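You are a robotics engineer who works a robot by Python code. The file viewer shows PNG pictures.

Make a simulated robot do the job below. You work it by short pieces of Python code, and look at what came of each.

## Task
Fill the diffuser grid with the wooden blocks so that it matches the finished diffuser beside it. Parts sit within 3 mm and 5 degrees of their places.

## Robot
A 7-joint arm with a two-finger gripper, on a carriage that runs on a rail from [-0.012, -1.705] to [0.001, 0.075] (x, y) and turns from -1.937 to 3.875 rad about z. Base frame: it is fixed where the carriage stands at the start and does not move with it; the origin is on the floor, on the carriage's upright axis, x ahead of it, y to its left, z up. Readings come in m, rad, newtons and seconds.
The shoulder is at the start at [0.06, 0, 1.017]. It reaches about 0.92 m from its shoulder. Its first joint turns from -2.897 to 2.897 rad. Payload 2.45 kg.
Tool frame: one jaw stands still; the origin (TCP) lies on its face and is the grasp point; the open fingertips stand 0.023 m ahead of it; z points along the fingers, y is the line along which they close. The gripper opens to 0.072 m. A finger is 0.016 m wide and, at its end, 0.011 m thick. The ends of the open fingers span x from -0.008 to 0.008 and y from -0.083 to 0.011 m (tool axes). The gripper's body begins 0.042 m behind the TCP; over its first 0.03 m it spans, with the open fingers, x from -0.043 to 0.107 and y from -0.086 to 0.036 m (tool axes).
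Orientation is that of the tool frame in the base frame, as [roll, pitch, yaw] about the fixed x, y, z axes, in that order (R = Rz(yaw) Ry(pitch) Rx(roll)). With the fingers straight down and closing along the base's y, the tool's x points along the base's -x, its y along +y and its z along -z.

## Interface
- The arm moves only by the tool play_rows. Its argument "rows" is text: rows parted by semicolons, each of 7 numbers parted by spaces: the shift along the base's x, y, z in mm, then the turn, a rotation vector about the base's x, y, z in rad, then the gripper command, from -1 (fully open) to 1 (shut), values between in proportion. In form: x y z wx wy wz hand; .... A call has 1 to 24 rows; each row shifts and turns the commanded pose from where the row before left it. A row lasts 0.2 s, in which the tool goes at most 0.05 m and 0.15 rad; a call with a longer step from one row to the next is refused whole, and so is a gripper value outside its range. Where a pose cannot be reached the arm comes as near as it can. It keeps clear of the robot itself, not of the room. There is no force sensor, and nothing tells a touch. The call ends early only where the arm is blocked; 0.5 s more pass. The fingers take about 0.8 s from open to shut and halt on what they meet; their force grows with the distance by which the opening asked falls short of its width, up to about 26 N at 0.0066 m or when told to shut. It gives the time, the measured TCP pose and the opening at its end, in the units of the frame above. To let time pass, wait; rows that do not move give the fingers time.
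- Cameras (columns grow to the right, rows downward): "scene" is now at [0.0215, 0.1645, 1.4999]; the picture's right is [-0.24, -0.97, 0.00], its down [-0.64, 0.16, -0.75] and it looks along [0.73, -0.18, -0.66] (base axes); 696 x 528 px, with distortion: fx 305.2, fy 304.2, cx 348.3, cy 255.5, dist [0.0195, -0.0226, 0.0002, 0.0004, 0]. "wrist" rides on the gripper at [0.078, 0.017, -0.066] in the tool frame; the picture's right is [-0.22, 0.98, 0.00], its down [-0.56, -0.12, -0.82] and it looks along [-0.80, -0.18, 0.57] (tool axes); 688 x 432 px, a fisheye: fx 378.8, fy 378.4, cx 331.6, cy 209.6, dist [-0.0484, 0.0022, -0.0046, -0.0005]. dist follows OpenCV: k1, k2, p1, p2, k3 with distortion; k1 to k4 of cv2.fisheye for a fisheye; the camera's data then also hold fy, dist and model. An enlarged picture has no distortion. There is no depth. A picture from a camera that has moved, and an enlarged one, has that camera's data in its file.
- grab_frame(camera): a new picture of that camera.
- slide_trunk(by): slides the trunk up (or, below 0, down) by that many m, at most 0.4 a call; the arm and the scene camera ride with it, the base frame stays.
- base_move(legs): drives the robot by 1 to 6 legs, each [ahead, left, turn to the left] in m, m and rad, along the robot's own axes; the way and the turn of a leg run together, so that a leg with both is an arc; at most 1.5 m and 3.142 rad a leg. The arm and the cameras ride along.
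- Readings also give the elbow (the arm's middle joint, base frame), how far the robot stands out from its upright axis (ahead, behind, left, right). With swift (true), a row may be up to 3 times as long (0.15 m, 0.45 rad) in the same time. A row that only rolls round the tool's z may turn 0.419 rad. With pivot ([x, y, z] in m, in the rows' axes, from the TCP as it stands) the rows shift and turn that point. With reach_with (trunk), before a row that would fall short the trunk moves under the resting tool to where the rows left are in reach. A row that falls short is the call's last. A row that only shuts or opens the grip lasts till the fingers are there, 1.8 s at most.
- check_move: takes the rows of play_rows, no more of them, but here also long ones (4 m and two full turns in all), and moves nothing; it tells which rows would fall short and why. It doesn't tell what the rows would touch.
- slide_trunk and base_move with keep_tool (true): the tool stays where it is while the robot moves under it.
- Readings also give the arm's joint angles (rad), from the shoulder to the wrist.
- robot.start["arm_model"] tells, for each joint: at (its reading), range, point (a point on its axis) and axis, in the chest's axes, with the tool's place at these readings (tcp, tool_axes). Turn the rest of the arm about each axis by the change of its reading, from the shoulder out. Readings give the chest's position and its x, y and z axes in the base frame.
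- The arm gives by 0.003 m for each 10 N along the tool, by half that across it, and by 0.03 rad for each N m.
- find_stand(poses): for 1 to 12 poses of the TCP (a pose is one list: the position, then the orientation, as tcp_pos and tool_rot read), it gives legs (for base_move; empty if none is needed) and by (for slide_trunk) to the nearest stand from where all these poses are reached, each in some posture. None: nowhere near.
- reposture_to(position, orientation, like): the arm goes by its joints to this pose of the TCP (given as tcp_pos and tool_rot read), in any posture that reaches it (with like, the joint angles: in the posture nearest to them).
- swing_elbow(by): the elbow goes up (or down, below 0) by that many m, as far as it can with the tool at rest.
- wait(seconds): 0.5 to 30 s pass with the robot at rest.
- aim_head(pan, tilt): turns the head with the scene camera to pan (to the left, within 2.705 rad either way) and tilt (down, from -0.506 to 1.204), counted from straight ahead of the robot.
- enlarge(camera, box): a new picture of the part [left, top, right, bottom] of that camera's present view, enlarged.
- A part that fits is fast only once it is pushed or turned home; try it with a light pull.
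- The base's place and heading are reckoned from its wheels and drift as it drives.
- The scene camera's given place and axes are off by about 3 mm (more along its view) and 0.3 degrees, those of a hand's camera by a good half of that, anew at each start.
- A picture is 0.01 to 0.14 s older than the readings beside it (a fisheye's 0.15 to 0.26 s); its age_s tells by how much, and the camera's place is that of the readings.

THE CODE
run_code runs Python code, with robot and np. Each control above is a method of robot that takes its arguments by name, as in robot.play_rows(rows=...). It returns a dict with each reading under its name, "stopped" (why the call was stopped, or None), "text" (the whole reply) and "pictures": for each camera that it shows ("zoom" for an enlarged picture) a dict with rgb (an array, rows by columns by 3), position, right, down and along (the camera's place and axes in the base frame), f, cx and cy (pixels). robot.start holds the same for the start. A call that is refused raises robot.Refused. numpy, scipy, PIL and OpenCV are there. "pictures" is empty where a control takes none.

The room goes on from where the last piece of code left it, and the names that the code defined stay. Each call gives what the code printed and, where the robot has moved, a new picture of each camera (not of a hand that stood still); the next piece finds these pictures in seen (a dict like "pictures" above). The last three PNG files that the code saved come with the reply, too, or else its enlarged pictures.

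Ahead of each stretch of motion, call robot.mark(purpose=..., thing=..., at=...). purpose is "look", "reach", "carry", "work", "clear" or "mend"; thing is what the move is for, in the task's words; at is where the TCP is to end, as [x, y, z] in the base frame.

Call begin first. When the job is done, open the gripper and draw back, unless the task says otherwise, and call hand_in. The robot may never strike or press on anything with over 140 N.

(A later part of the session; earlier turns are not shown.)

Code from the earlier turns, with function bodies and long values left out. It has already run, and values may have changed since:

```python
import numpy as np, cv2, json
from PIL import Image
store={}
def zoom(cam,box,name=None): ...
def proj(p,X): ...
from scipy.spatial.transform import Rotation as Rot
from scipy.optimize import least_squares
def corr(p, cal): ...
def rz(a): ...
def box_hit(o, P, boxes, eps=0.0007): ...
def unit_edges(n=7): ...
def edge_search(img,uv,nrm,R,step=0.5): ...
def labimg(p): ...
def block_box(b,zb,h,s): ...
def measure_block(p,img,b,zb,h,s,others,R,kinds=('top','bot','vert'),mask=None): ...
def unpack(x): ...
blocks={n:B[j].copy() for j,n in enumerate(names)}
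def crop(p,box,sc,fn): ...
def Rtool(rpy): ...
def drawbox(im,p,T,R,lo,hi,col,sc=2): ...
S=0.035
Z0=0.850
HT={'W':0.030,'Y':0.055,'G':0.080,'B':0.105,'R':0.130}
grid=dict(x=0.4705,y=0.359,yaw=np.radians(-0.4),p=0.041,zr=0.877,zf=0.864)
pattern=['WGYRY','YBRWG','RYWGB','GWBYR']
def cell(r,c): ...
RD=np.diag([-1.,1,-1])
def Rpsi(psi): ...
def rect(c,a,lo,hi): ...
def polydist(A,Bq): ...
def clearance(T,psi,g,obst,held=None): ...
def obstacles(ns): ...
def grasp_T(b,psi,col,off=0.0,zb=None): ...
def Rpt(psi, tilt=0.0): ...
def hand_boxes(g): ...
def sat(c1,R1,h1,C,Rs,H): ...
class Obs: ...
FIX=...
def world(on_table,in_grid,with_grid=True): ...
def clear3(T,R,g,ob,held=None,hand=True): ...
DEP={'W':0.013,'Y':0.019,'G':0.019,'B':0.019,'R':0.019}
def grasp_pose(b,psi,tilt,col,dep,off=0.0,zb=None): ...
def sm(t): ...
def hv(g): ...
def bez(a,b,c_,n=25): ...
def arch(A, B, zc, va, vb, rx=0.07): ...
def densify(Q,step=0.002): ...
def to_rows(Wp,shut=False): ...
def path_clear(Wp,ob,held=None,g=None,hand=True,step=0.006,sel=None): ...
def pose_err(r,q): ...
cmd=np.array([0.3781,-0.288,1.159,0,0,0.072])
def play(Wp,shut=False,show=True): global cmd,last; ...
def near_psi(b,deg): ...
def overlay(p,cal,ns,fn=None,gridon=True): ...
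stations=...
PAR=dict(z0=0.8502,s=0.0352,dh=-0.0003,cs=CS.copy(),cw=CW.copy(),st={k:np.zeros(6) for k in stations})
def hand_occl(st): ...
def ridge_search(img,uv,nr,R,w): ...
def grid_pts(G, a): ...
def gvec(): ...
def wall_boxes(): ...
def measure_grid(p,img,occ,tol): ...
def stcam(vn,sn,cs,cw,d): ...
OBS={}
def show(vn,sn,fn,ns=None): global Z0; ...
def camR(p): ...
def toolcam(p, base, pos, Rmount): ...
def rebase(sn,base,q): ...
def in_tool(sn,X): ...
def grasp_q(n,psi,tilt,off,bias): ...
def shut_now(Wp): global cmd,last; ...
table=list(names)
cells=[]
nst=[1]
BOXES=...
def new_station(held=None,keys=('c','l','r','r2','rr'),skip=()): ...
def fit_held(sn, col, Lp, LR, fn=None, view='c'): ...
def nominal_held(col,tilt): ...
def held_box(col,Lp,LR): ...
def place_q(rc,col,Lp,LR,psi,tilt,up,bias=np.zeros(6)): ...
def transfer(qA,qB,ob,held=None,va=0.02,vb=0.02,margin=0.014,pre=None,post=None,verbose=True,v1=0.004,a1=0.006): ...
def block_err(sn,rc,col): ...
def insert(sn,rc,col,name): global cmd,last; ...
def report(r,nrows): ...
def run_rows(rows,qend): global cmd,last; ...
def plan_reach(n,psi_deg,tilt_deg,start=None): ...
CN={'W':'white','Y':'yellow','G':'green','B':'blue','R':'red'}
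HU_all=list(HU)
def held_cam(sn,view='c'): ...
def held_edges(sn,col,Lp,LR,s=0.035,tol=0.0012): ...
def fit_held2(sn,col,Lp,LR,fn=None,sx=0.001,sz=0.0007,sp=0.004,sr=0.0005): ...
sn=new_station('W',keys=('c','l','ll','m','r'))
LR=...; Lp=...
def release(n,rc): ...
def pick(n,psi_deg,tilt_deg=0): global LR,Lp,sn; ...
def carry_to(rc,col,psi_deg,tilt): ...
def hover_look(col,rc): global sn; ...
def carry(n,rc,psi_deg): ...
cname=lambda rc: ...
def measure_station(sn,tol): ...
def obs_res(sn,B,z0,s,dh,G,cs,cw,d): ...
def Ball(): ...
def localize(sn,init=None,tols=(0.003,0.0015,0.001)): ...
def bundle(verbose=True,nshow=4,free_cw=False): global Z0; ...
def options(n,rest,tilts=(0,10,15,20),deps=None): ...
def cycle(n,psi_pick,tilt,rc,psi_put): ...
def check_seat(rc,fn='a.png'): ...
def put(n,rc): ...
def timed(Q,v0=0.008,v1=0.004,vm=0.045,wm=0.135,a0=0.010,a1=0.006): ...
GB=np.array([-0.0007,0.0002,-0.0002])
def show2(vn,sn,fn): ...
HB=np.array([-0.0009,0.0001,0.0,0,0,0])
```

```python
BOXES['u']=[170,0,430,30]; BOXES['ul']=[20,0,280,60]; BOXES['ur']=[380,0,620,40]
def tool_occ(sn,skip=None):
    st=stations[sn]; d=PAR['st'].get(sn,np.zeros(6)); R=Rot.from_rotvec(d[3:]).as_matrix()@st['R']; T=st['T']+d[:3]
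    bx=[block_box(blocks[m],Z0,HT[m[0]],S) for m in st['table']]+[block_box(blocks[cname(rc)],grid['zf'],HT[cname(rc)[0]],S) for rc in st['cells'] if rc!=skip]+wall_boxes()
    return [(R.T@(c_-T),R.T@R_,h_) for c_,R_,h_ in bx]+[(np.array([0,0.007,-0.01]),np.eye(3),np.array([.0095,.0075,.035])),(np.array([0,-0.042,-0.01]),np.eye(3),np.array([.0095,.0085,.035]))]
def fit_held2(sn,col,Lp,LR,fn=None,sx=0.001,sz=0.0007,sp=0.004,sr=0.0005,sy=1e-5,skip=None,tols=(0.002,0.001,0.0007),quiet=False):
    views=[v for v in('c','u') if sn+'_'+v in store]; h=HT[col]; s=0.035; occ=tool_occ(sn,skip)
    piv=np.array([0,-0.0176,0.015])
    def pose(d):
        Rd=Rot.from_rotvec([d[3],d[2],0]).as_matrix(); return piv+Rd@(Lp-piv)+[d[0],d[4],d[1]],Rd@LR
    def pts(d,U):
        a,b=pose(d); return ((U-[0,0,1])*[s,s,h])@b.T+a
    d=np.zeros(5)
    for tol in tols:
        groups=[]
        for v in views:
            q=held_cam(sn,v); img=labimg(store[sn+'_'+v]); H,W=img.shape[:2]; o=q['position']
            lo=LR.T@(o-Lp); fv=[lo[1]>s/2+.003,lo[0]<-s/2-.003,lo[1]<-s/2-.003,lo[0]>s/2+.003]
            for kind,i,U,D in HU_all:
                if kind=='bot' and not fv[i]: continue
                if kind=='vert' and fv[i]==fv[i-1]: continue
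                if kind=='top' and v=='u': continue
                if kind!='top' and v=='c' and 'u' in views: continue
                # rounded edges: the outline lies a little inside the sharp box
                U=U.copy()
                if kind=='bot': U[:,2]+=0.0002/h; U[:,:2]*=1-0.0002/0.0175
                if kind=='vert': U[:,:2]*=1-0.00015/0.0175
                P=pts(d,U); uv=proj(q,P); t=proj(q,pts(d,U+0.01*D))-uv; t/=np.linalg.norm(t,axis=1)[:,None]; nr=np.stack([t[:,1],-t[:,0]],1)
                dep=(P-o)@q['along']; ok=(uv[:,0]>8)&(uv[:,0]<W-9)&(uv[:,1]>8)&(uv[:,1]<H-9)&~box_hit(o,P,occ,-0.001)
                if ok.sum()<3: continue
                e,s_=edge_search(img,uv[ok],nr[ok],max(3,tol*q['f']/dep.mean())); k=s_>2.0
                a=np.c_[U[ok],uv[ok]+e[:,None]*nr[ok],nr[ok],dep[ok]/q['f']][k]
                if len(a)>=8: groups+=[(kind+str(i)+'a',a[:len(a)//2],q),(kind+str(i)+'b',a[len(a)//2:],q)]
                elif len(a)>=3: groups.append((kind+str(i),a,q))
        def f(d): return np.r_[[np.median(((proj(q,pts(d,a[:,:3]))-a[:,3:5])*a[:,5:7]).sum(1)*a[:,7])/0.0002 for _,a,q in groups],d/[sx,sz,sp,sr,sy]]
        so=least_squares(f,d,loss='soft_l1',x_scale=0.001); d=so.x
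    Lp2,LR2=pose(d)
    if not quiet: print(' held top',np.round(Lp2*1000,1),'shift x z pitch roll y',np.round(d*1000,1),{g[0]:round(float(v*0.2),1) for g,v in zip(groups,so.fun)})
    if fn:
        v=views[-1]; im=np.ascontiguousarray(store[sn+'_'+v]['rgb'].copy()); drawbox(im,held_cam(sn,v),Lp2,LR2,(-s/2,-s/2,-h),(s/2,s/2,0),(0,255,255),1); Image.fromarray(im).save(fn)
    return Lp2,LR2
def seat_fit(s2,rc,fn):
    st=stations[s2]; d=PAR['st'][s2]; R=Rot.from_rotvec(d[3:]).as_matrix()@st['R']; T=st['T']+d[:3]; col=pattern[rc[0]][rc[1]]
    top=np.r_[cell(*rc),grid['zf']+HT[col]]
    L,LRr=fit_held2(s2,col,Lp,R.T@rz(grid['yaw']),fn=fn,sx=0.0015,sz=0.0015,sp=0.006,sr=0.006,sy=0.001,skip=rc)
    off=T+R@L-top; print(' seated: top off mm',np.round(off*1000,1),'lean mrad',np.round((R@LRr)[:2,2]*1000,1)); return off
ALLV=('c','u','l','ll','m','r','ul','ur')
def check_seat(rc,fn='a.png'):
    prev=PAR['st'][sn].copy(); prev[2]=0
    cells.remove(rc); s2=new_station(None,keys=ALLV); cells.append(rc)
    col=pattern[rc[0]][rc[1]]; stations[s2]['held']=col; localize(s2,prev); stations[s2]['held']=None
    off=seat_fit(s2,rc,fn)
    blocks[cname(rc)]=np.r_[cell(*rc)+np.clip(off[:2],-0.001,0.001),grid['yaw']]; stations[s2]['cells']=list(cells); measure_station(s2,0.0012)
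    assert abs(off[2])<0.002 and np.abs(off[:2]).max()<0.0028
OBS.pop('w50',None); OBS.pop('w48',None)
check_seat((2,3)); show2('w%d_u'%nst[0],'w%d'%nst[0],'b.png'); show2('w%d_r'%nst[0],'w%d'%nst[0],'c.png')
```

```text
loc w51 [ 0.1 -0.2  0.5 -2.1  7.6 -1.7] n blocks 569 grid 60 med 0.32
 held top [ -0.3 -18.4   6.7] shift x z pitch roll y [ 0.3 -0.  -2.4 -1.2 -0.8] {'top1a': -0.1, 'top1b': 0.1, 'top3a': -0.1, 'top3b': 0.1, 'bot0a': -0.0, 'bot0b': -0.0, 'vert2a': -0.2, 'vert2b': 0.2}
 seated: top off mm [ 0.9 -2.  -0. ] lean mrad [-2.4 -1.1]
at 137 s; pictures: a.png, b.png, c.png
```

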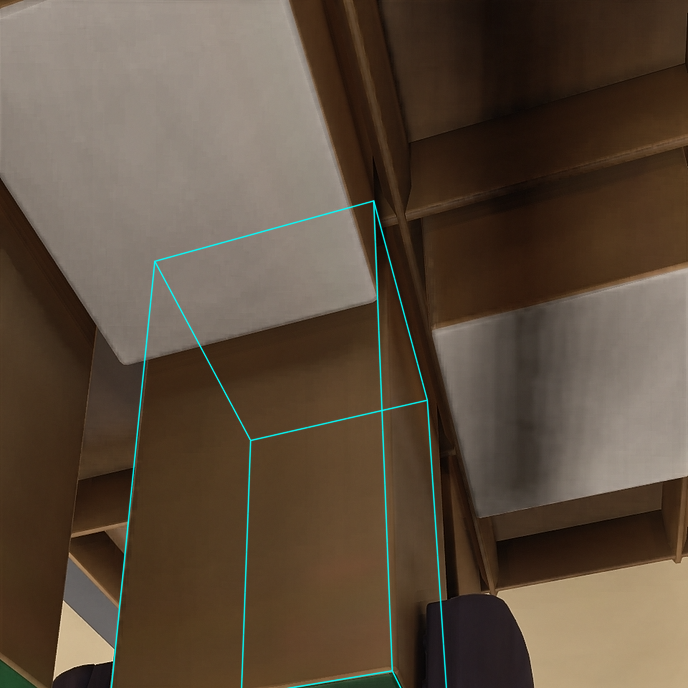

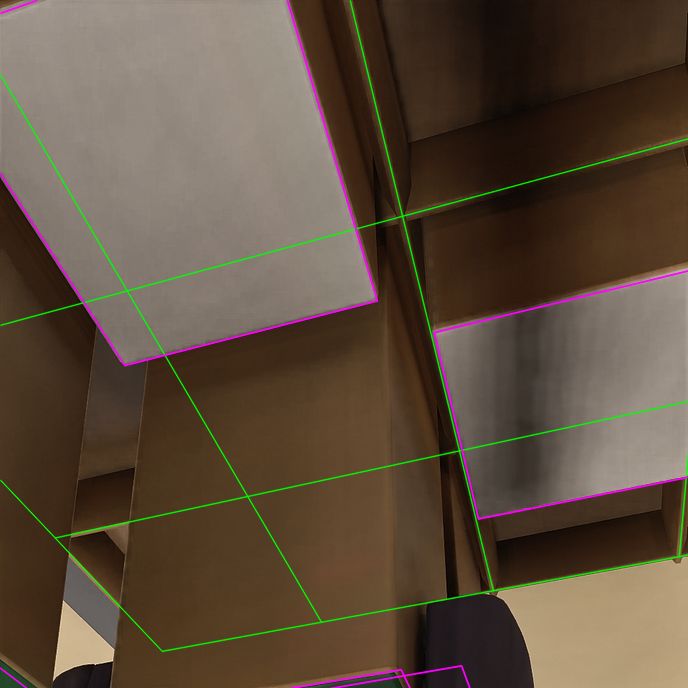

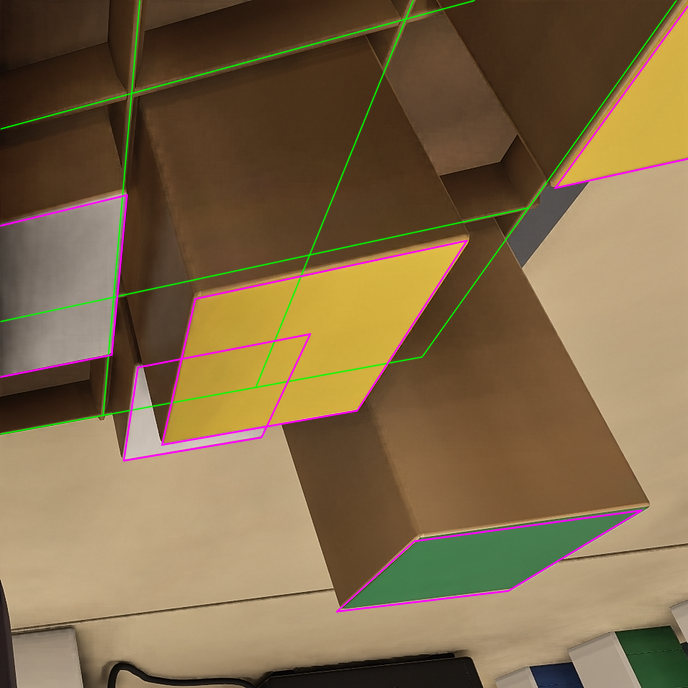

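```python
FIX['shelf']=(np.array([1.2,0.33,1.34]),np.eye(3),np.array([0.42,0.18,0.03]))
_hb=hand_boxes
def hand_boxes(g): return _hb(g)+[((-.06,-.06,-.25),(.06,.06,-.16))]
DEP['B']=0.018; DEP['R']=0.018
def pick(n,psi_deg,tilt_deg=0):
    global Lp,LR,sn
    Wp=plan_reach(n,psi_deg,tilt_deg); rows=to_rows(Wp)
    ck=robot.check_move(rows='; '.join(rows))['text']; assert 'every row is in reach' in ck,ck
    robot.mark(purpose='reach',thing=CN[n[0]]+' block',at=[float(v) for v in Wp[-1,:3]])
    r=run_rows(rows+['0 0 0 0 0 0 1'],Wp[-1])
    assert 0.031<r['finger_gap']<0.0365,r['finger_gap']
    table.remove(n)
    sn=new_station(n[0],keys=('c','u','l','r','r2','rr'))
    L,LRn=nominal_held(n[0],np.radians(tilt_deg))
    rd=pose_err(r,cmd); PAR['st'][sn]=np.r_[0.5*GB+0.5*rd[0]/1000,rd[1]]
    try: localize(sn,PAR['st'][sn])
    except Exception as ex: print('no loc',ex)
    OBS.pop(sn,None)
    # the block stands upright on the table: its pitch in the fingers follows from the hand's own
    rot=0.5*(rd[1]+np.clip(PAR['st'][sn][3:],rd[1]-0.003,rd[1]+0.003))
    LRn=(Rot.from_rotvec(rot).as_matrix()@stations[sn]['R']).T@rz(cmd[3]); L[1]=-0.0176
    a=np.arctan2(LRn[0,2],-LRn[2,2]); LRn=Rot.from_rotvec([0,-a,0]).as_matrix()@RD
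    Lp,LR=fit_held2(sn,n[0],L,LRn,fn='held.png',sx=0.0015,sz=0.0008,sp=0.003,sr=0.004,tols=(0.003,0.0012,0.0007))
def hover_look(col,rc):
    global sn,Lp,LR
    sn=new_station(col,keys=ALLV); localize(sn,HB)
    Lp,LR=fit_held2(sn,col,Lp,LR,fn='hover.png',sx=0.0002,sz=0.0002,sp=0.0015,sr=0.002,tols=(0.0012,0.0007)); return block_err(sn,rc,col)
nsc=[2]
def scene_station(box=(285,225,425,345)):
    nsc[0]+=1; k='s%d'%nsc[0]; robot.grab_frame(camera='scene'); zoom('scene',list(box),k+'_g')
    stations[k]=dict(views=[k+'_g'],table=list(table),cells=list(cells),cam='s'); localize(k,tols=(0.002,0.0012)); return k
pick('B3',22,0)
k=scene_station((292,232,420,330)); bundle(nshow=4); show2(k+'_g',k,'b.png'); Image.fromarray(store[k+'_g']['rgb']).save('c.png')
```

```text
plan: cruise 1.003 ea 0.000 eb 0.000 rows 17 ends 2.1 3.6 mid (np.float64(0.018590822917122767), 'B3', 2)
t 141.6 rows 18 tcp [ 0.4907 -0.1114  0.9592] err mm [-2.9  0.5 -1.5] rot [ 2.   1.9 -3.3] gap 0.0352 stopped None
 loc w52 [-0.7  0.1 -0.5  3.   3.9 -3.7] n blocks 136 grid 29 med 0.19
 held top [  0.7 -17.6   3.7] shift x z pitch roll y [ 0.7 -1.3 -0.9  0.4 -0. ] {'top1a': 0.0, 'top1b': -0.1, 'top3a': 0.0, 'top3b': -0.1, 'bot0a': 0.0, 'bot0b': -0.0, 'vert0': -0.2, 'bot1a': -0.0, 'bot1b': -0.1, 'vert2a': 0.3, 'vert2b': 0.1}
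 loc s3 [ 1.3 -0.1 -1.2  0.6  0.4 -0.5] n blocks 430 grid 77 med 0.42
[('w47', 420, 0.25), ('w49', 374, 0.15), ('w51', 736, 0.18), ('s3', 507, 0.33)]
z0 s dh [ 0.8506  0.0354 -0.0004] grid [ 0.4731  0.3607 -0.0061  0.041   0.8772  0.8655  0.004 ]
  st w47 [ 0.   0.3 -0.3  3.6 -2.7 -0. ]
  st w49 [-1.2  1.   1.   0.4 -0.2 -1.8]
  st w51 [ 0.2 -0.1  0.4 -1.7  5.3 -2.3]
  st s3 [ 0.2 -0.  -0.1 -0.   0.  -0.2]
{'W_00': ([0.8, -0.4], -0.1), 'W_31': ([0.0, -0.6], -0.1), 'W_22': ([0.6, -0.5], -0.0), 'W_13': ([0.7, -0.4], 0.0), 'Y_10': ([0.5, -0.2], 0.1), 'Y_33': ([-0.3, 0.3], 0.4), 'Y_02': ([0.7, 0.0], 0.5), 'Y_21': ([-0.0, -0.7], 0.2), 'Y_04': ([0.9, -0.2], 0.2), 'G_01': ([0.6, -0.6], 0.0), 'G_30': ([0.6, -0.7], 0.1), 'G_14': ([0.9, 0.4], 0.0), 'G_23': ([1.1, -1.3], 0.0)}
at 142 s; pictures: scene, wrist, held.png, b.png, c.png
```

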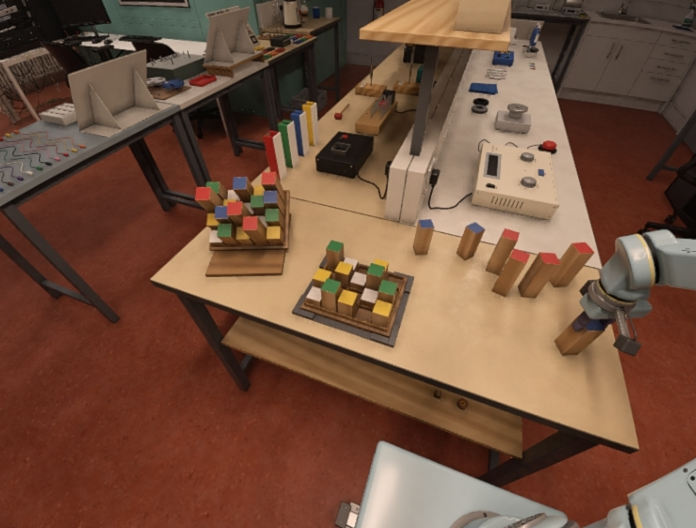

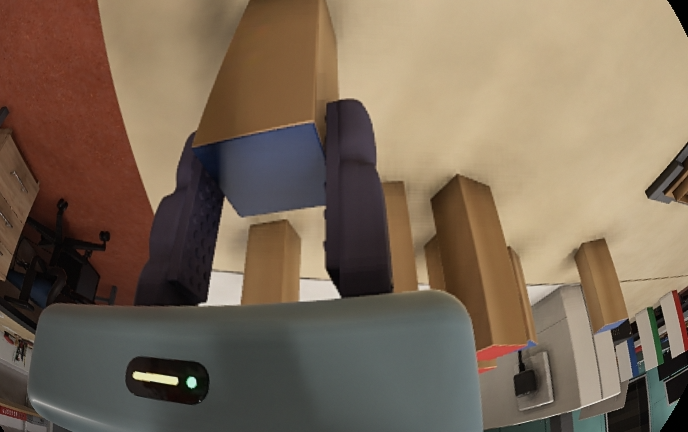

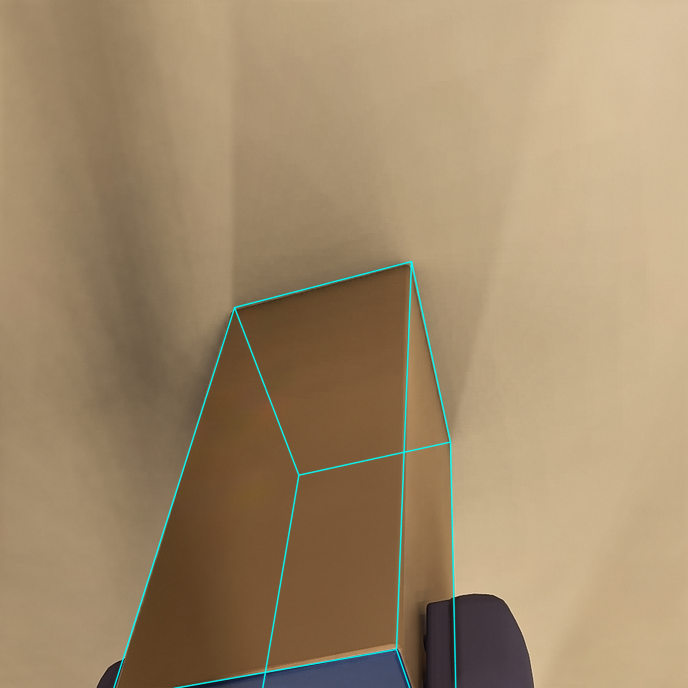

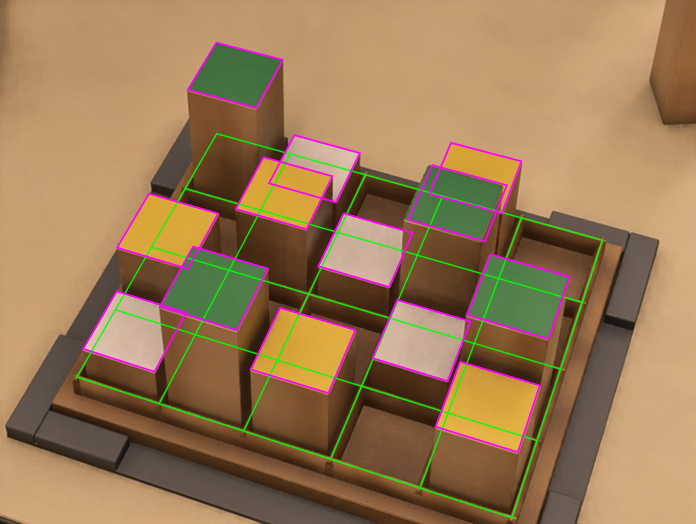

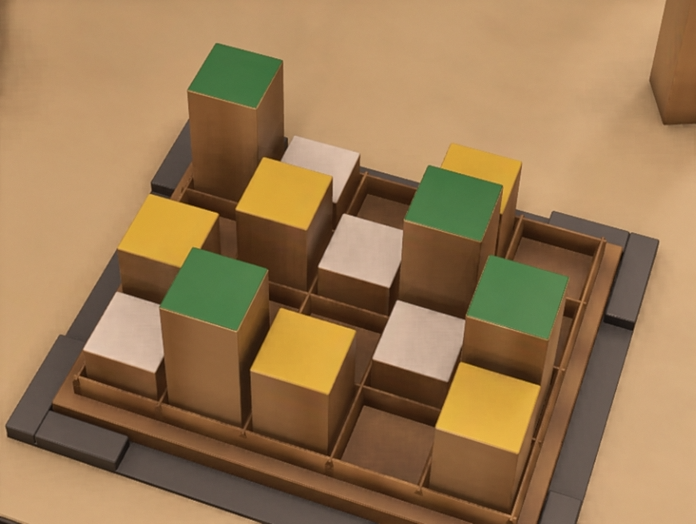

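```python
ET=np.array([-0.00035,0.0001,0]); HB=np.array([-0.0004,0.0000,0.0,0,0,0])
carry('B3',(1,1),0); put('B3',(1,1))
```

```text
plan: cruise 1.088 ea 0.000 eb 0.050 rows 20 ends 83.3 3.4 mid (np.float64(0.02233909214213664), 'cell01', 7)
t 146.1 rows 22 tcp [0.4513 0.4204 0.9894] err mm [-2.5  0.9 -0. ] rot [ 5.6 -2.   1.5] gap 0.0352 stopped None
 loc w53 [-0.7  0.6  0.4  4.6 -1.5  0.8] n blocks 816 grid 44 med 0.27
 held top [  0.7 -17.7   3.7] shift x z pitch roll y [-0.   0.   0.1 -5.4  0. ] {'top1a': 0.0, 'top1b': -0.1, 'top3a': 0.0, 'top3b': -0.1, 'bot0': 0.2, 'vert0': -0.2, 'vert2': 0.1}
 bottom vs cell mm [-0.16  1.57 15.58] yaw deg 0.05 lean mrad [-4.  -9.5]
 bottom vs cell mm [-0.16  1.57 15.58] yaw deg 0.05 lean mrad [-4.  -9.5]
t 146.8 rows 3 tcp [0.4518 0.4195 0.9873] err mm [-1.8  1.  -0.5] rot [ 5.6 -2.   1.5] gap 0.0352 stopped None
 loc w54 [-0.3  0.6  0.2  5.  -1.6  1.1] n blocks 806 grid 44 med 0.27
 held top [  0.7 -17.7   3.7] shift x z pitch roll y [ 0.  -0.   0.1 -1.2  0. ] {'top1a': 0.0, 'top1b': -0.1, 'top3a': 0.0, 'top3b': -0.1, 'bot0a': -0.3, 'bot0b': 0.8, 'vert0': -0.4, 'vert2': 0.1}
 bottom vs cell mm [ 0.17  0.72 13.71] yaw deg 0.06 lean mrad [ -4.1 -11.2]
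t 148.4 rows 5 tcp [0.4506 0.4206 0.9744] err mm [-2.7  2.5  0.1] rot [-0.4  2.   3.5] gap 0.0352 stopped None
t 149.1 rows 1 tcp [0.4501 0.4203 0.9743] err mm [-3.2  2.2  0. ] rot [1.6 2.  3.5] gap 0.0452 stopped None
 loc w55 [-1.   0.7  0.3  2.1  1.2  1.1] n blocks 765 grid 49 med 0.28
 held top [  0.8 -17.2   3.2] shift x z pitch roll y [ 0.1 -0.6  3.4 -4.9  0.5] {'top1a': -0.1, 'top1b': -0.1, 'top3a': -0.0, 'top3b': -0.1, 'vert0': -0.1, 'vert2': 0.1}
 seated: top off mm [-1.4 -0.2  0.9] lean mrad [ 3.3 -4.9]
at 149 s; pictures: scene, wrist, hover.png, a.png
```

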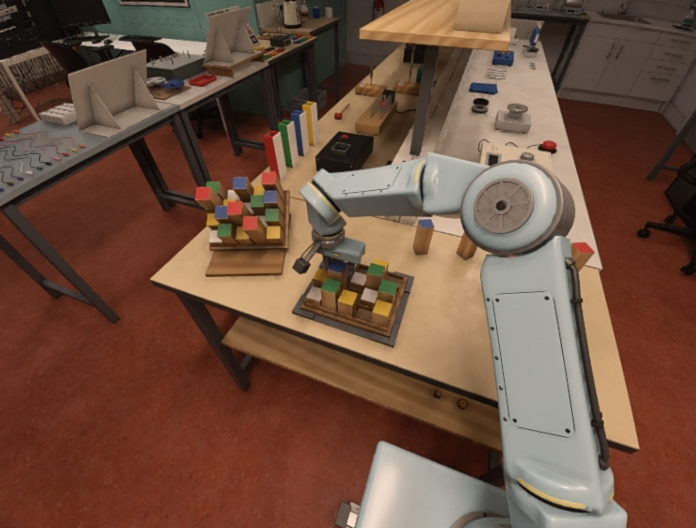

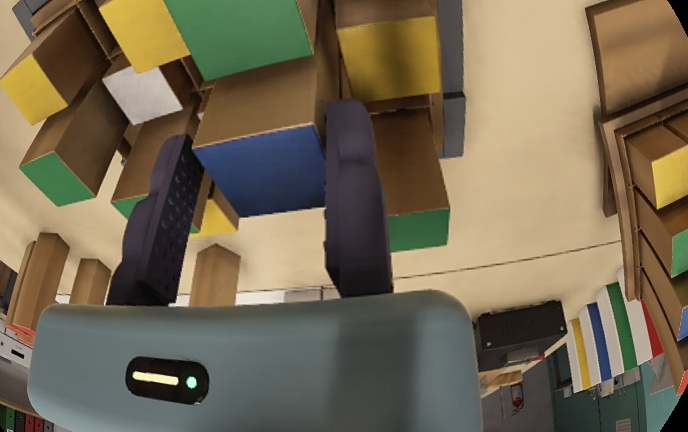

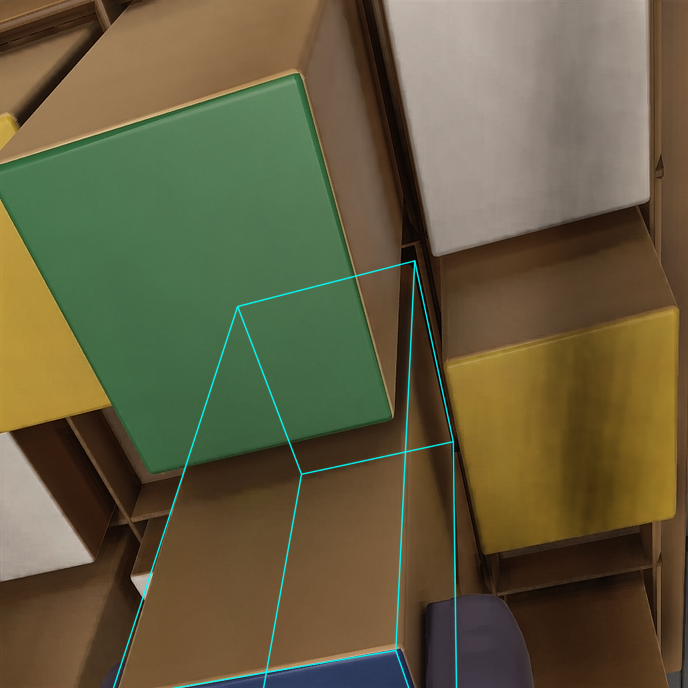

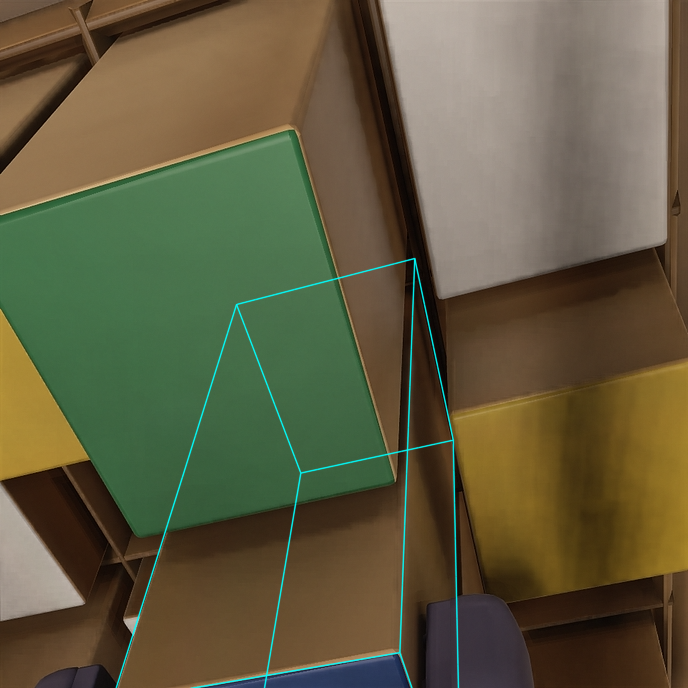

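```python
def hover_look(col,rc):
    global sn
    sn=new_station(col,keys=ALLV); localize(sn,HB)
    a=held_edges(sn,col,Lp,LR); b=held_edges(pick_sn,col,Lp,LR)
    df={k:round(a[k][0]-b[k][0],2) for k in('top1','top3','vert2') if k in a and k in b}; print('  in-hand change',df)
    assert np.median(np.abs(list(df.values())))<0.4
    return block_err(sn,rc,col)
def cycle(n,psi_pick,tilt,rc,psi_put):
    global pick_sn
    print('==',n,rc); pick(n,psi_pick,tilt); pick_sn=sn; carry(n,rc,psi_put); put(n,rc)
cycle('B1',24,0,(3,2),0)
```

```text
== B1 (3, 2)
 plan: cruise 1.017 ea 0.000 eb 0.000 rows 14 ends 1.8 3.5 mid (np.float64(0.016630033567041798), 'cell11', 0)
t 152.7 rows 15 tcp [0.6867 0.2548 0.9598] err mm [ 0.3  0.3 -1. ] rot [ 4.  -2.6  1. ] gap 0.0352 stopped None
 loc w56 [ 0.4  0.2 -0.7  1.2 -0.5  0.3] n blocks 23 grid 0 med 0.14
 held top [  1.6 -17.6   4.7] shift x z pitch roll y [ 1.6 -0.3 -0.1  0.1 -0. ] {'top1a': -0.0, 'top1b': -0.1, 'top3a': -0.0, 'top3b': -0.1, 'bot0a': 0.0, 'bot0b': 0.0, 'vert0': -0.2, 'bot1a': -0.0, 'bot1b': -0.1, 'vert2a': 0.3, 'vert2b': 0.1}
 plan: cruise 1.054 ea 0.000 eb 0.030 rows 13 ends 47.2 3.5 mid (np.float64(0.018645358359495174), 'cell33', 7)
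t 155.9 rows 15 tcp [0.5365 0.3792 0.9887] err mm [-0.5  1.3 -1.7] rot [1.6 2.  5.5] gap 0.0352 stopped None
 loc w57 [-0.   0.9 -0.4  1.4  4.1  5.8] n blocks 522 grid 28 med 0.28
  in-hand change {'top1': 0.02, 'top3': 0.01, 'vert2': 0.03}
 bottom vs cell mm [ 0.02  1.05 14.79] yaw deg 0.34 lean mrad [ 6.5 -1.3]
 bottom vs cell mm [ 0.02  1.05 14.79] yaw deg 0.34 lean mrad [ 6.5 -1.3]
t 157.3 rows 5 tcp [0.5349 0.3779 0.9766] err mm [-1.9  0.5  1.1] rot [ 3.6 -1.  -2.5] gap 0.0352 stopped None
t 157.8 rows 1 tcp [0.5358 0.379  0.9735] err mm [-1.   1.6 -2. ] rot [ 3.6 -1.  -2.5] gap 0.0452 stopped None
 loc w58 [-0.3 -0.5 -1.2  4.4  1.5 -2.7] n blocks 495 grid 26 med 0.33
 held top [  2.7 -17.1   3. ] shift x z pitch roll y [ 1.2 -1.7  6.3 -5.5  0.6] {'top1a': -0.1, 'top1b': -0.1, 'top3a': -0.0, 'top3b': -0.0, 'vert0': -0.2, 'vert2a': 0.0, 'vert2b': 0.1}
 seated: top off mm [-1.1 -0.5  0.7] lean mrad [ 6.3 -5.5]
at 158 s; pictures: scene, wrist, held.png, a.png
```

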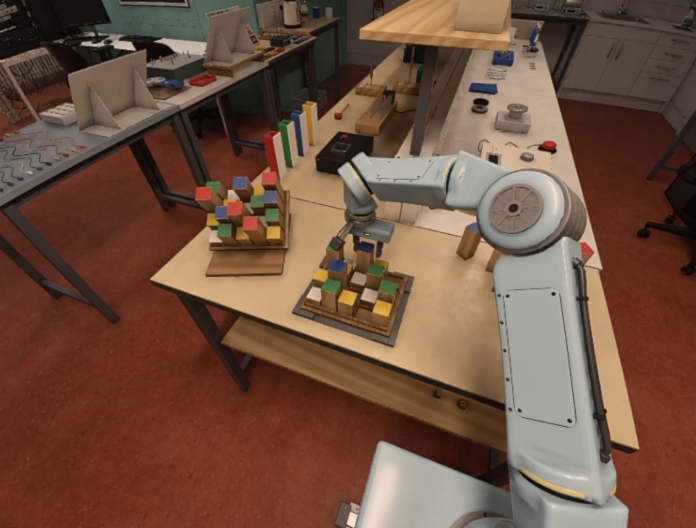

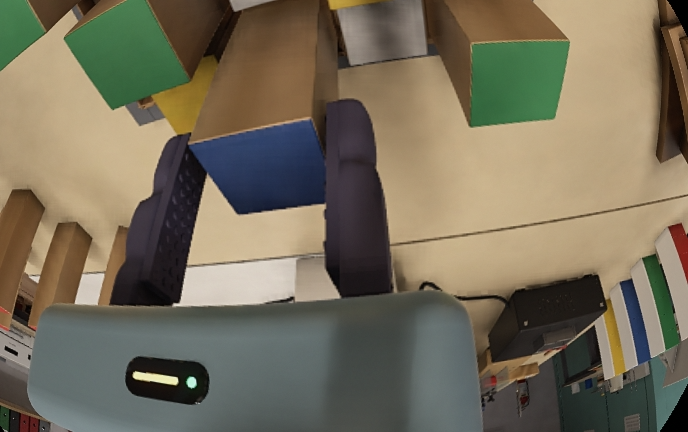

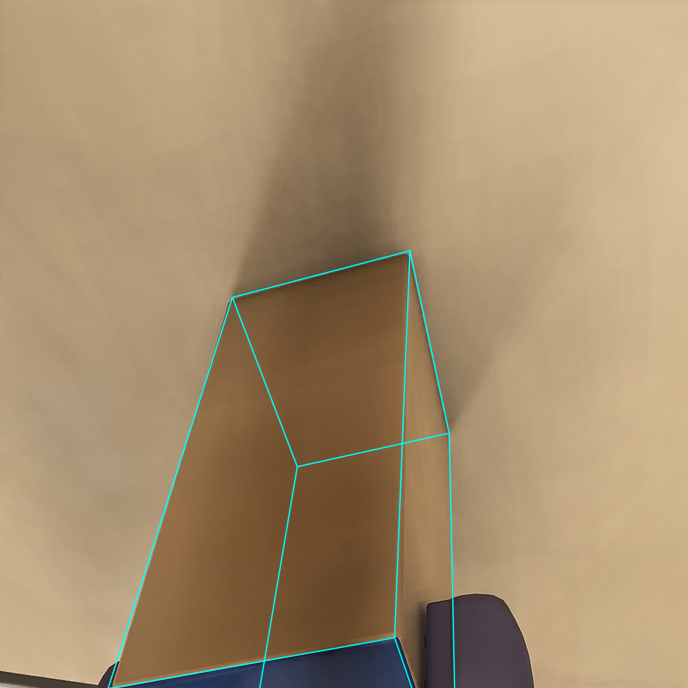

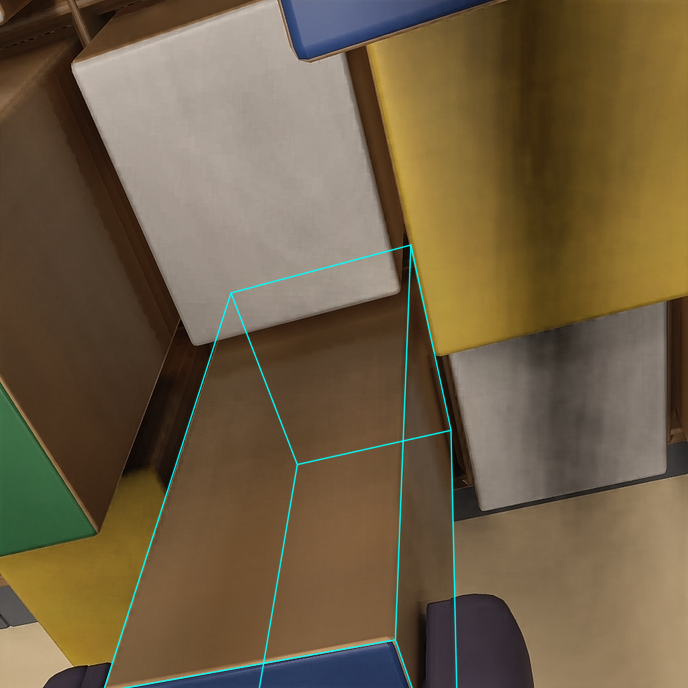

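```python
bundle(nshow=2)
ET=np.array([-0.00015,0.0001,0]); HB=np.array([-0.0004,0.0004,0.0,0.003,0,0])
cycle('B2',-39,0,(2,4),0)
```

```text
[('w57', 550, 0.21), ('w58', 644, 0.24)]
z0 s dh [ 0.8506  0.0354 -0.0004] grid [ 0.4732  0.3607 -0.0062  0.041   0.8772  0.8655  0.004 ]
  st w57 [-0.   0.9 -0.3  1.9  3.3  5.6]
  st w58 [-0.4 -0.5 -1.1  4.8  0.7 -2.9]
{'W_00': ([0.8, -0.5], -0.1), 'W_31': ([0.0, -0.6], -0.1), 'W_22': ([0.6, -0.5], -0.1), 'W_13': ([0.8, -0.4], 0.0), 'Y_10': ([0.5, -0.3], 0.1), 'Y_33': ([-0.2, 0.3], 0.4), 'Y_02': ([0.7, 0.0], 0.3), 'Y_21': ([0.1, -0.6], 0.1), 'Y_04': ([0.9, -0.2], 0.1), 'G_01': ([0.4, -0.5], 0.0), 'G_30': ([0.6, -0.5], -0.1), 'G_14': ([0.9, 0.5], -0.0), 'G_23': ([0.8, -0.3], -0.0), 'B_11': ([-0.1, -0.7], 0.6), 'B_32': ([-0.1, -1.1], 0.7)}
== B2 (2, 4)
 plan: cruise 1.019 ea 0.000 eb 0.000 rows 15 ends 2.6 4.3 mid (np.float64(0.01774824005654691), 'cell32', 0)
t 161.6 rows 16 tcp [0.7323 0.1252 0.9607] err mm [-1.6 -1.1 -0.1] rot [ 1.9  4.9 -0.8] gap 0.0349 stopped None
 loc w59 [-0.3 -0.3  0.1 -0.   2.4  0.2] n blocks 65 grid 0 med 0.17
 held top [  1.9 -17.6   4.9] shift x z pitch roll y [ 1.9 -0.1 -1.8 -0.6 -0. ] {'top1a': 0.0, 'top1b': -0.0, 'top3a': -0.0, 'top3b': -0.0, 'bot0a': 0.0, 'bot0b': -0.0, 'vert0': -0.4, 'bot1a': -0.1, 'bot1b': -0.1, 'vert2a': 0.1, 'vert2b': 0.2}
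 plan: cruise 1.025 ea 0.000 eb 0.000 rows 14 ends 22.2 3.5 mid (np.float64(0.01914157446360637), 'cell23', 7)
t 164.9 rows 16 tcp [0.4926 0.2964 0.9894] err mm [-2.5  1.1 -1.3] rot [-5.6 -3.  -0.4] gap 0.0349 stopped None
 loc w60 [-1.4 -0.  -0.8 -3.1 -1.6 -1.7] n blocks 628 grid 22 med 0.27
  in-hand change {'top1': 0.0, 'top3': -0.01, 'vert2': 0.31}
 bottom vs cell mm [-0.89 -1.09 14.53] yaw deg -0.10 lean mrad [-6.7  2.5]
 bottom vs cell mm [-0.89 -1.09 14.53] yaw deg -0.10 lean mrad [-6.7  2.5]
t 165.6 rows 3 tcp [0.4941 0.2954 0.9892] err mm [-1.5 -0.7 -0.9] rot [-5.6 -3.  -0.4] gap 0.0349 stopped None
 loc w61 [-0.8 -0.7 -0.1 -3.2 -1.8 -2. ] n blocks 627 grid 22 med 0.26
  in-hand change {'top1': 0.0, 'top3': -0.01, 'vert2': 0.33}
 bottom vs cell mm [ 0.23 -0.91 14.6 ] yaw deg -0.11 lean mrad [-6.9  2.6]
t 166.3 rows 3 tcp [0.4948 0.2961 0.9867] err mm [-0.5 -0.7 -2.7] rot [-5.6 -3.  -0.4] gap 0.0349 stopped None
 loc w62 [-0.6 -1.3 -0.8 -3.1 -1.9 -1.9] n blocks 618 grid 22 med 0.25
  in-hand change {'top1': 0.0, 'top3': -0.01, 'vert2': 0.3}
 bottom vs cell mm [ 0.27 -0.84 13.27] yaw deg -0.11 lean mrad [-7.   2.5]
t 167.9 rows 5 tcp [0.4934 0.2978 0.9754] err mm [-1.7  0.4 -0.5] rot [-5.6 -3.  -0.4] gap 0.0349 stopped None
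t 168.4 rows 1 tcp [0.4934 0.2978 0.9752] err mm [-1.7  0.4 -0.7] rot [-0.6  0.  -0.4] gap 0.0450 stopped None
 loc w63 [-1.6  0.3  0.3 -1.6 -0.8 -0.8] n blocks 555 grid 25 med 0.24
 held top [  1.4 -18.2   5. ] shift x z pitch roll y [-0.5  0.1  2.7  0.  -0.6] {'top1a': -0.1, 'top1b': -0.0, 'top3a': -0.0, 'top3b': -0.0, 'vert2': 0.0}
 seated: top off mm [-1.3  1.   0.7] lean mrad [ 2.7 -0. ]
at 168 s; pictures: scene, wrist, held.png, a.png
```

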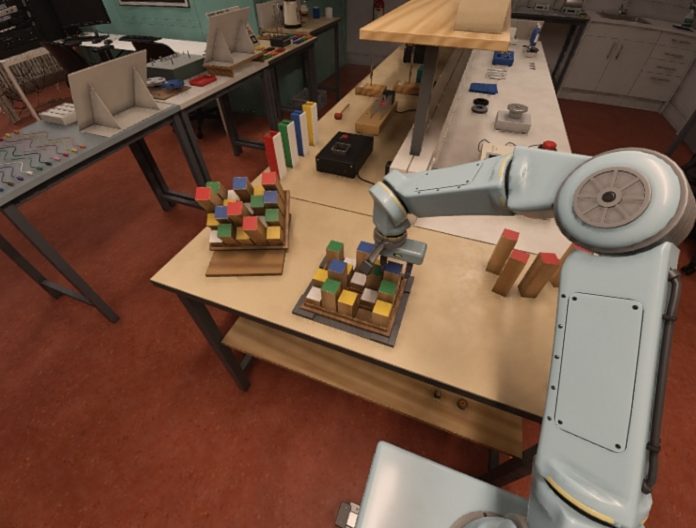

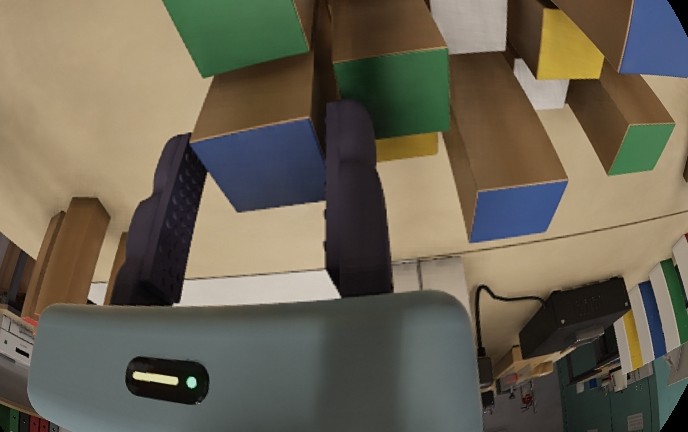

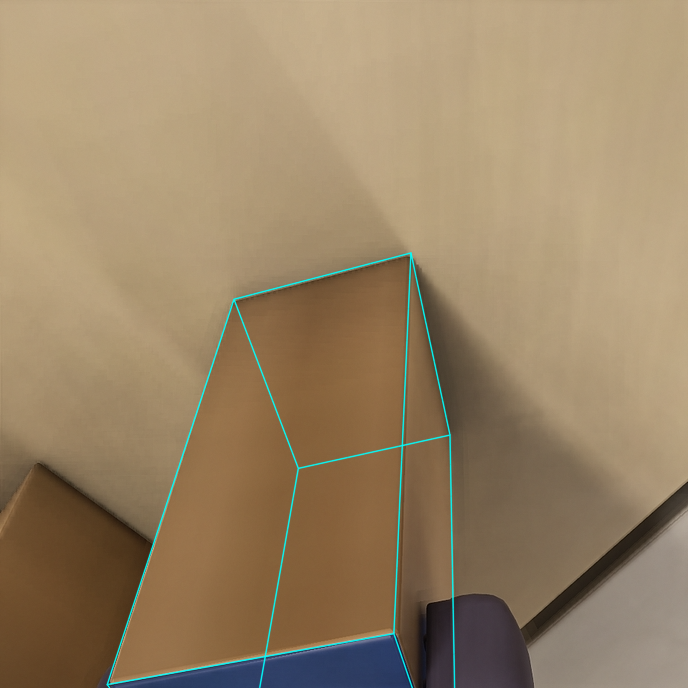

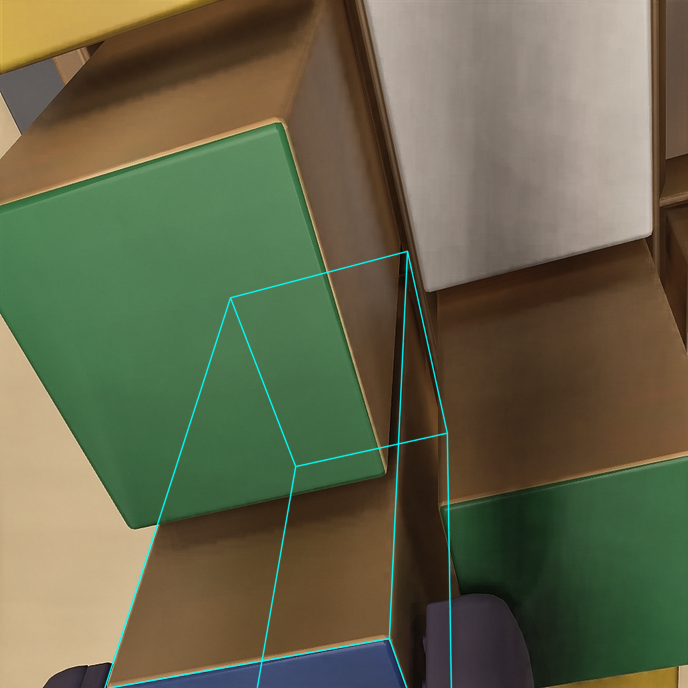

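```python
bundle(False)
def carry_to(rc,col,psi_deg,tilt):
    psi=grid['yaw']+np.radians(psi_deg); up=grid['zr']-grid['zf']+0.0035
    qB=place_q(rc,col,Lp,LR,psi,tilt,up,HB); qB[:2]+=ET[:2]; qA=cmd.copy(); qA[5]=0.035
    hn=max([HT[pattern[a][b]] for a,b in cells if abs(a-rc[0])<=1 and abs(b-rc[1])<=1])
    Wp=transfer(qA,qB,world(table,cells),held_box(col,Lp,LR),va=0.012,vb=hn-up+0.004,v1=0.0015,a1=0.0045)
    return np.vstack([Wp,Wp[-1],Wp[-1]])[:25]
def put(n,rc):
    col=n[0]; wall=grid['zr']-grid['zf']
    def nominal(): # error if the arm landed with its usual offset
        return cmd[:3]-place_q(rc,col,Lp,LR,cmd[3],cmd[4],0,HB)[:3]
    e,yaw,lean=block_err(sn,rc,col); dl=[(e-nominal())[:2]]
    assert np.abs(e[:2]).max()<0.004 and abs(yaw)<0.02 and wall<e[2]<0.022
    if np.abs((e-ET)[:2]).max()>0.0011:
        q0=cmd.copy(); q1=q0.copy(); q1[:2]-=nominal()[:2]+0.7*dl[0]-ET[:2]; q1[2]-=max(0,min(0.002,e[2]-wall-0.0022))
        run_rows(to_rows(np.array([q0,q1,q1,q1]),shut=True),q1); e,yaw,lean=hover_look(col,rc); dl.append((e-nominal())[:2])
        assert np.abs((e-ET)[:2]).max()<0.0016
    dh_=(0.6 if len(dl)==1 else 0.8)*np.mean(dl,0); hd=PAR['st'][sn].copy()
    q0=cmd.copy(); q1=q0.copy(); q1[:2]-=nominal()[:2]+dh_-ET[:2]; q1[2]-=0.0012; q2=q1.copy(); q2[2]=q0[2]-(e[2]-0.5*hd[2])+0.0001
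    print('  trim mm',np.round((q1-q0)[:2]*1000,2))
    d=q1[2]-q2[2]; Wp=np.array([q0,q1]+[q1-[0,0,d*f,0,0,0] for f in(0.2,0.48,0.8,1.0)])
    r=run_rows(to_rows(Wp,shut=True),Wp[-1])
    assert pose_err(r,cmd)[0][2]<2.8
    release(n,rc); check_seat(rc)
HB=np.array([-0.0008,0.0002,0.0,0.001,0,0]); ET=np.array([-0.0001,0.0,0])
cycle('R1',-8,0,(2,0),0)
```

```text
== R1 (2, 0)
 plan: cruise 1.028 ea 0.000 eb 0.000 rows 14 ends 4.4 3.9 mid (np.float64(0.018753568101811183), 'R1', 2)
t 172.5 rows 15 tcp [0.693  0.0509 0.986 ] err mm [-2.8 -0.3  0.1] rot [-0.  4.  2.] gap 0.0353 stopped None
 loc w64 [-0.5 -0.5  0.6  0.8  4.2  1.1] n blocks 76 grid 0 med 0.10
 held top [  0.8 -17.6   5.7] shift x z pitch roll y [ 0.8  0.7 -0.6  0.   0. ] {'top1a': 0.0, 'top1b': 0.0, 'top3a': -0.0, 'top3b': -0.0, 'bot0a': -0.1, 'bot0b': -0.1, 'vert0a': -0.4, 'vert0b': -0.5, 'bot1a': -0.0, 'bot1b': 0.0, 'vert2a': 0.1, 'vert2b': -0.0}
 plan: cruise 1.130 ea 0.000 eb 0.000 rows 21 ends 29.8 3.4 mid (np.float64(0.017842306489290645), 'cell11', 7)
t 177.2 rows 23 tcp [0.4924 0.4604 1.0166] err mm [-2.8  0.6  0.1] rot [-0.6 -1.   0.5] gap 0.0353 stopped None
 loc w65 [-1.2 -0.6  0.1 -0.9  0.  -0.8] n blocks 749 grid 13 med 0.22
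  in-hand change {'top1': 0.01, 'top3': 0.01, 'vert2': -0.03}
 bottom vs cell mm [-0.57 -1.05 15.31] yaw deg -0.05 lean mrad [-4.8  0.9]
 bottom vs cell mm [-0.57 -1.05 15.31] yaw deg -0.05 lean mrad [-4.8  0.9]
  trim mm [0.28 0.63]
t 178.5 rows 5 tcp [0.4927 0.4614 1.0018] err mm [-2.8  0.9  0.5] rot [0.4 2.  1.5] gap 0.0353 stopped None
t 179.1 rows 1 tcp [0.4928 0.4613 1.0019] err mm [-2.7  0.8  0.6] rot [0.4 2.  1.5] gap 0.0453 stopped None
 loc w66 [-0.7 -0.3  1.   0.5  1.  -0. ] n blocks 591 grid 3 med 0.19
 held top [  1.2 -17.4   6. ] shift x z pitch roll y [ 0.4  0.4  4.  -1.7  0.2] {'top1a': -0.1, 'top1b': -0.0, 'top3a': -0.0, 'top3b': -0.0, 'vert0a': -0.0, 'vert0b': -0.0, 'vert2a': 0.0, 'vert2b': 0.0}
 seated: top off mm [-0.7  0.1  0.7] lean mrad [ 4.  -1.7]
at 179 s; pictures: scene, wrist, held.png, a.png
```

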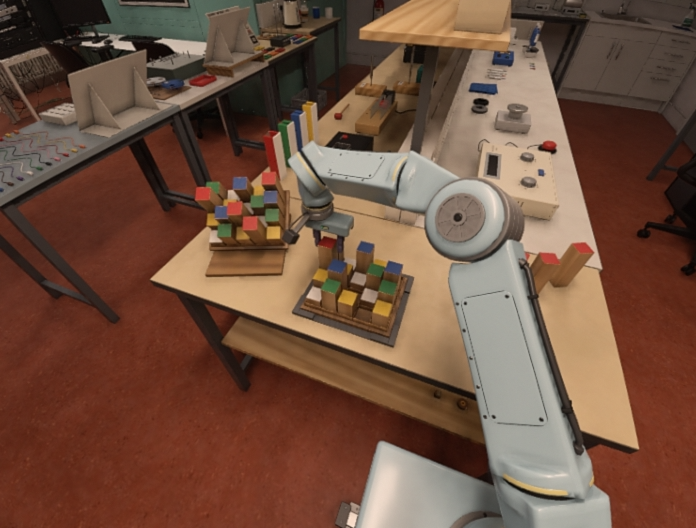

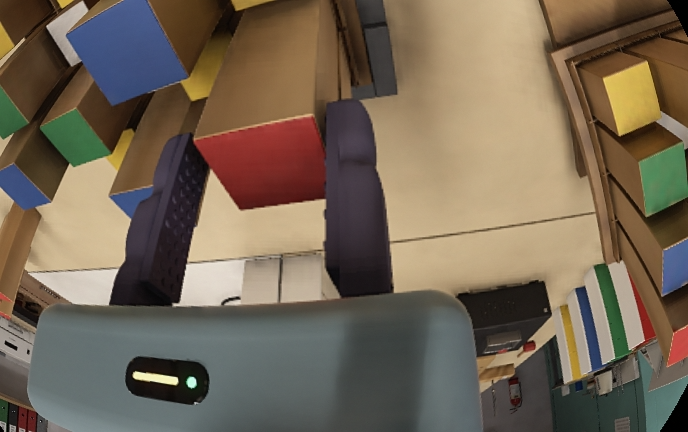

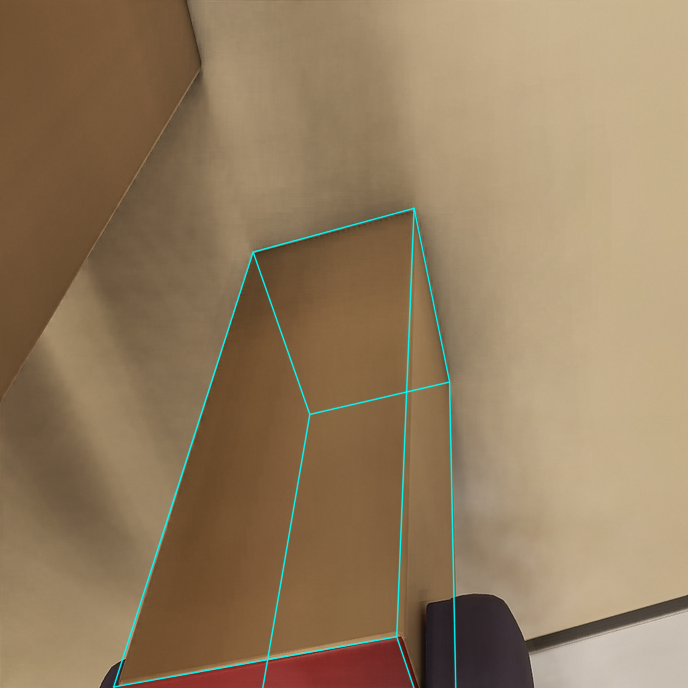

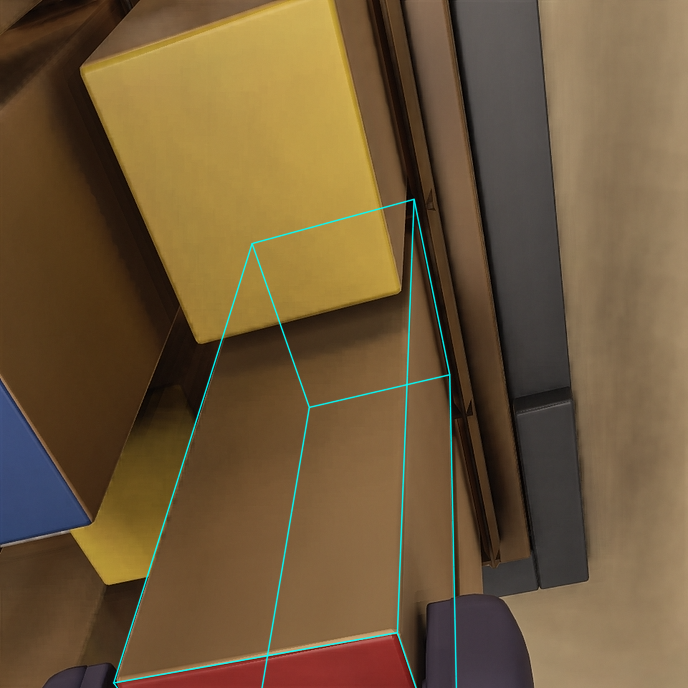

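```python
def report(r,nrows):
    e=pose_err(r,cmd)
    print('t %.1f rows %d tcp %s err mm %s rot %s gap %.4f stopped %s'%(r['time_s'],nrows,np.array(r['tcp_pos']),np.round(e[0],1),np.round(e[1]*1000,1),r['finger_gap'],r['stopped']))
    assert r['stopped'] is None and np.abs(e[0]-[-2.0,0.7,-0.3]).max()<4.0, r['text']
bundle(False)
HB=np.array([-0.0007,0.0001,0.0,0.001,0,0])
cycle('R3',-76,0,(1,2),0)
```

```text
== R3 (1, 2)
 plan: cruise 1.044 ea 0.000 eb 0.000 rows 19 ends 3.4 4.6 mid (np.float64(0.018850433159190563), 'cell20', 0)
t 183.7 rows 20 tcp [ 0.6529 -0.0447  0.9852] err mm [-2.7  1.5 -0.6] rot [-0.4  1.5  2.5] gap 0.0351 stopped None
 loc w67 [-1.9 -0.5 -0.2  0.2 -0.4 -0.1] n blocks 67 grid 0 med 0.11
 held top [  1.1 -17.7   4.7] shift x z pitch roll y [ 1.1 -0.4 -0.9 -8.8  0. ] {'top1a': 0.0, 'top1b': -0.0, 'top3a': 0.0, 'top3b': -0.0, 'bot0a': -0.0, 'bot0b': -0.0, 'vert0a': -0.2, 'vert0b': -0.3, 'bot1a': -0.0, 'bot1b': -0.0, 'vert2': 0.2}
 plan: cruise 1.159 ea 0.110 eb 0.000 rows 21 ends 23.0 3.3 mid (np.float64(0.021670512391497074), 'R2', 7)
t 188.4 rows 23 tcp [0.454  0.3782 1.0144] err mm [-0.4  1.1 -1. ] rot [-1.6 -2.   3.5] gap 0.0351 stopped None
 loc w68 [ 0.4  0.8  0.  -2.7 -2.3  0.1] n blocks 713 grid 32 med 0.23
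  in-hand change {'top1': 0.02, 'top3': -0.01, 'vert2': -0.65}
 bottom vs cell mm [ 1.33  0.24 15.28] yaw deg 0.01 lean mrad [-3.4 -6.1]
 bottom vs cell mm [ 1.33  0.24 15.28] yaw deg 0.01 lean mrad [-3.4 -6.1]
t 189.1 rows 3 tcp [0.4517 0.3782 1.014 ] err mm [-1.7  1.3 -0. ] rot [-1.6 -2.   3.5] gap 0.0351 stopped None
 loc w69 [-0.1  1.4 -0.1 -2.8 -2.4  0.3] n blocks 712 grid 35 med 0.23
  in-hand change {'top1': 0.02, 'top3': -0.01, 'vert2': -0.64}
 bottom vs cell mm [-0.22  0.62 13.76] yaw deg 0.01 lean mrad [-3.4 -6. ]
  trim mm [ 0.07 -0.24]
t 190.4 rows 5 tcp [0.4517 0.3776 0.9999] err mm [-1.8  0.9 -0.4] rot [2.6 1.  1.5] gap 0.0351 stopped None
t 191.2 rows 1 tcp [0.4514 0.3772 0.9995] err mm [-2.1  0.5 -0.8] rot [2.6 1.  1.5] gap 0.0451 stopped None
 loc w70 [-0.8 -0.3 -0.2  2.5 -0.1 -0.1] n blocks 643 grid 40 med 0.19
 held top [  1.  -17.3   3.7] shift x z pitch roll y [-0.1 -0.9  1.1 -8.5  0.5] {'top1a': -0.1, 'top1b': -0.0, 'top3a': -0.1, 'top3b': 0.0, 'vert0': -0.1, 'vert2a': -0.1, 'vert2b': 0.2}
 seated: top off mm [-1.2 -1.7  0.8] lean mrad [ 1.  -8.5]
at 191 s; pictures: scene, wrist, held.png, a.png
```

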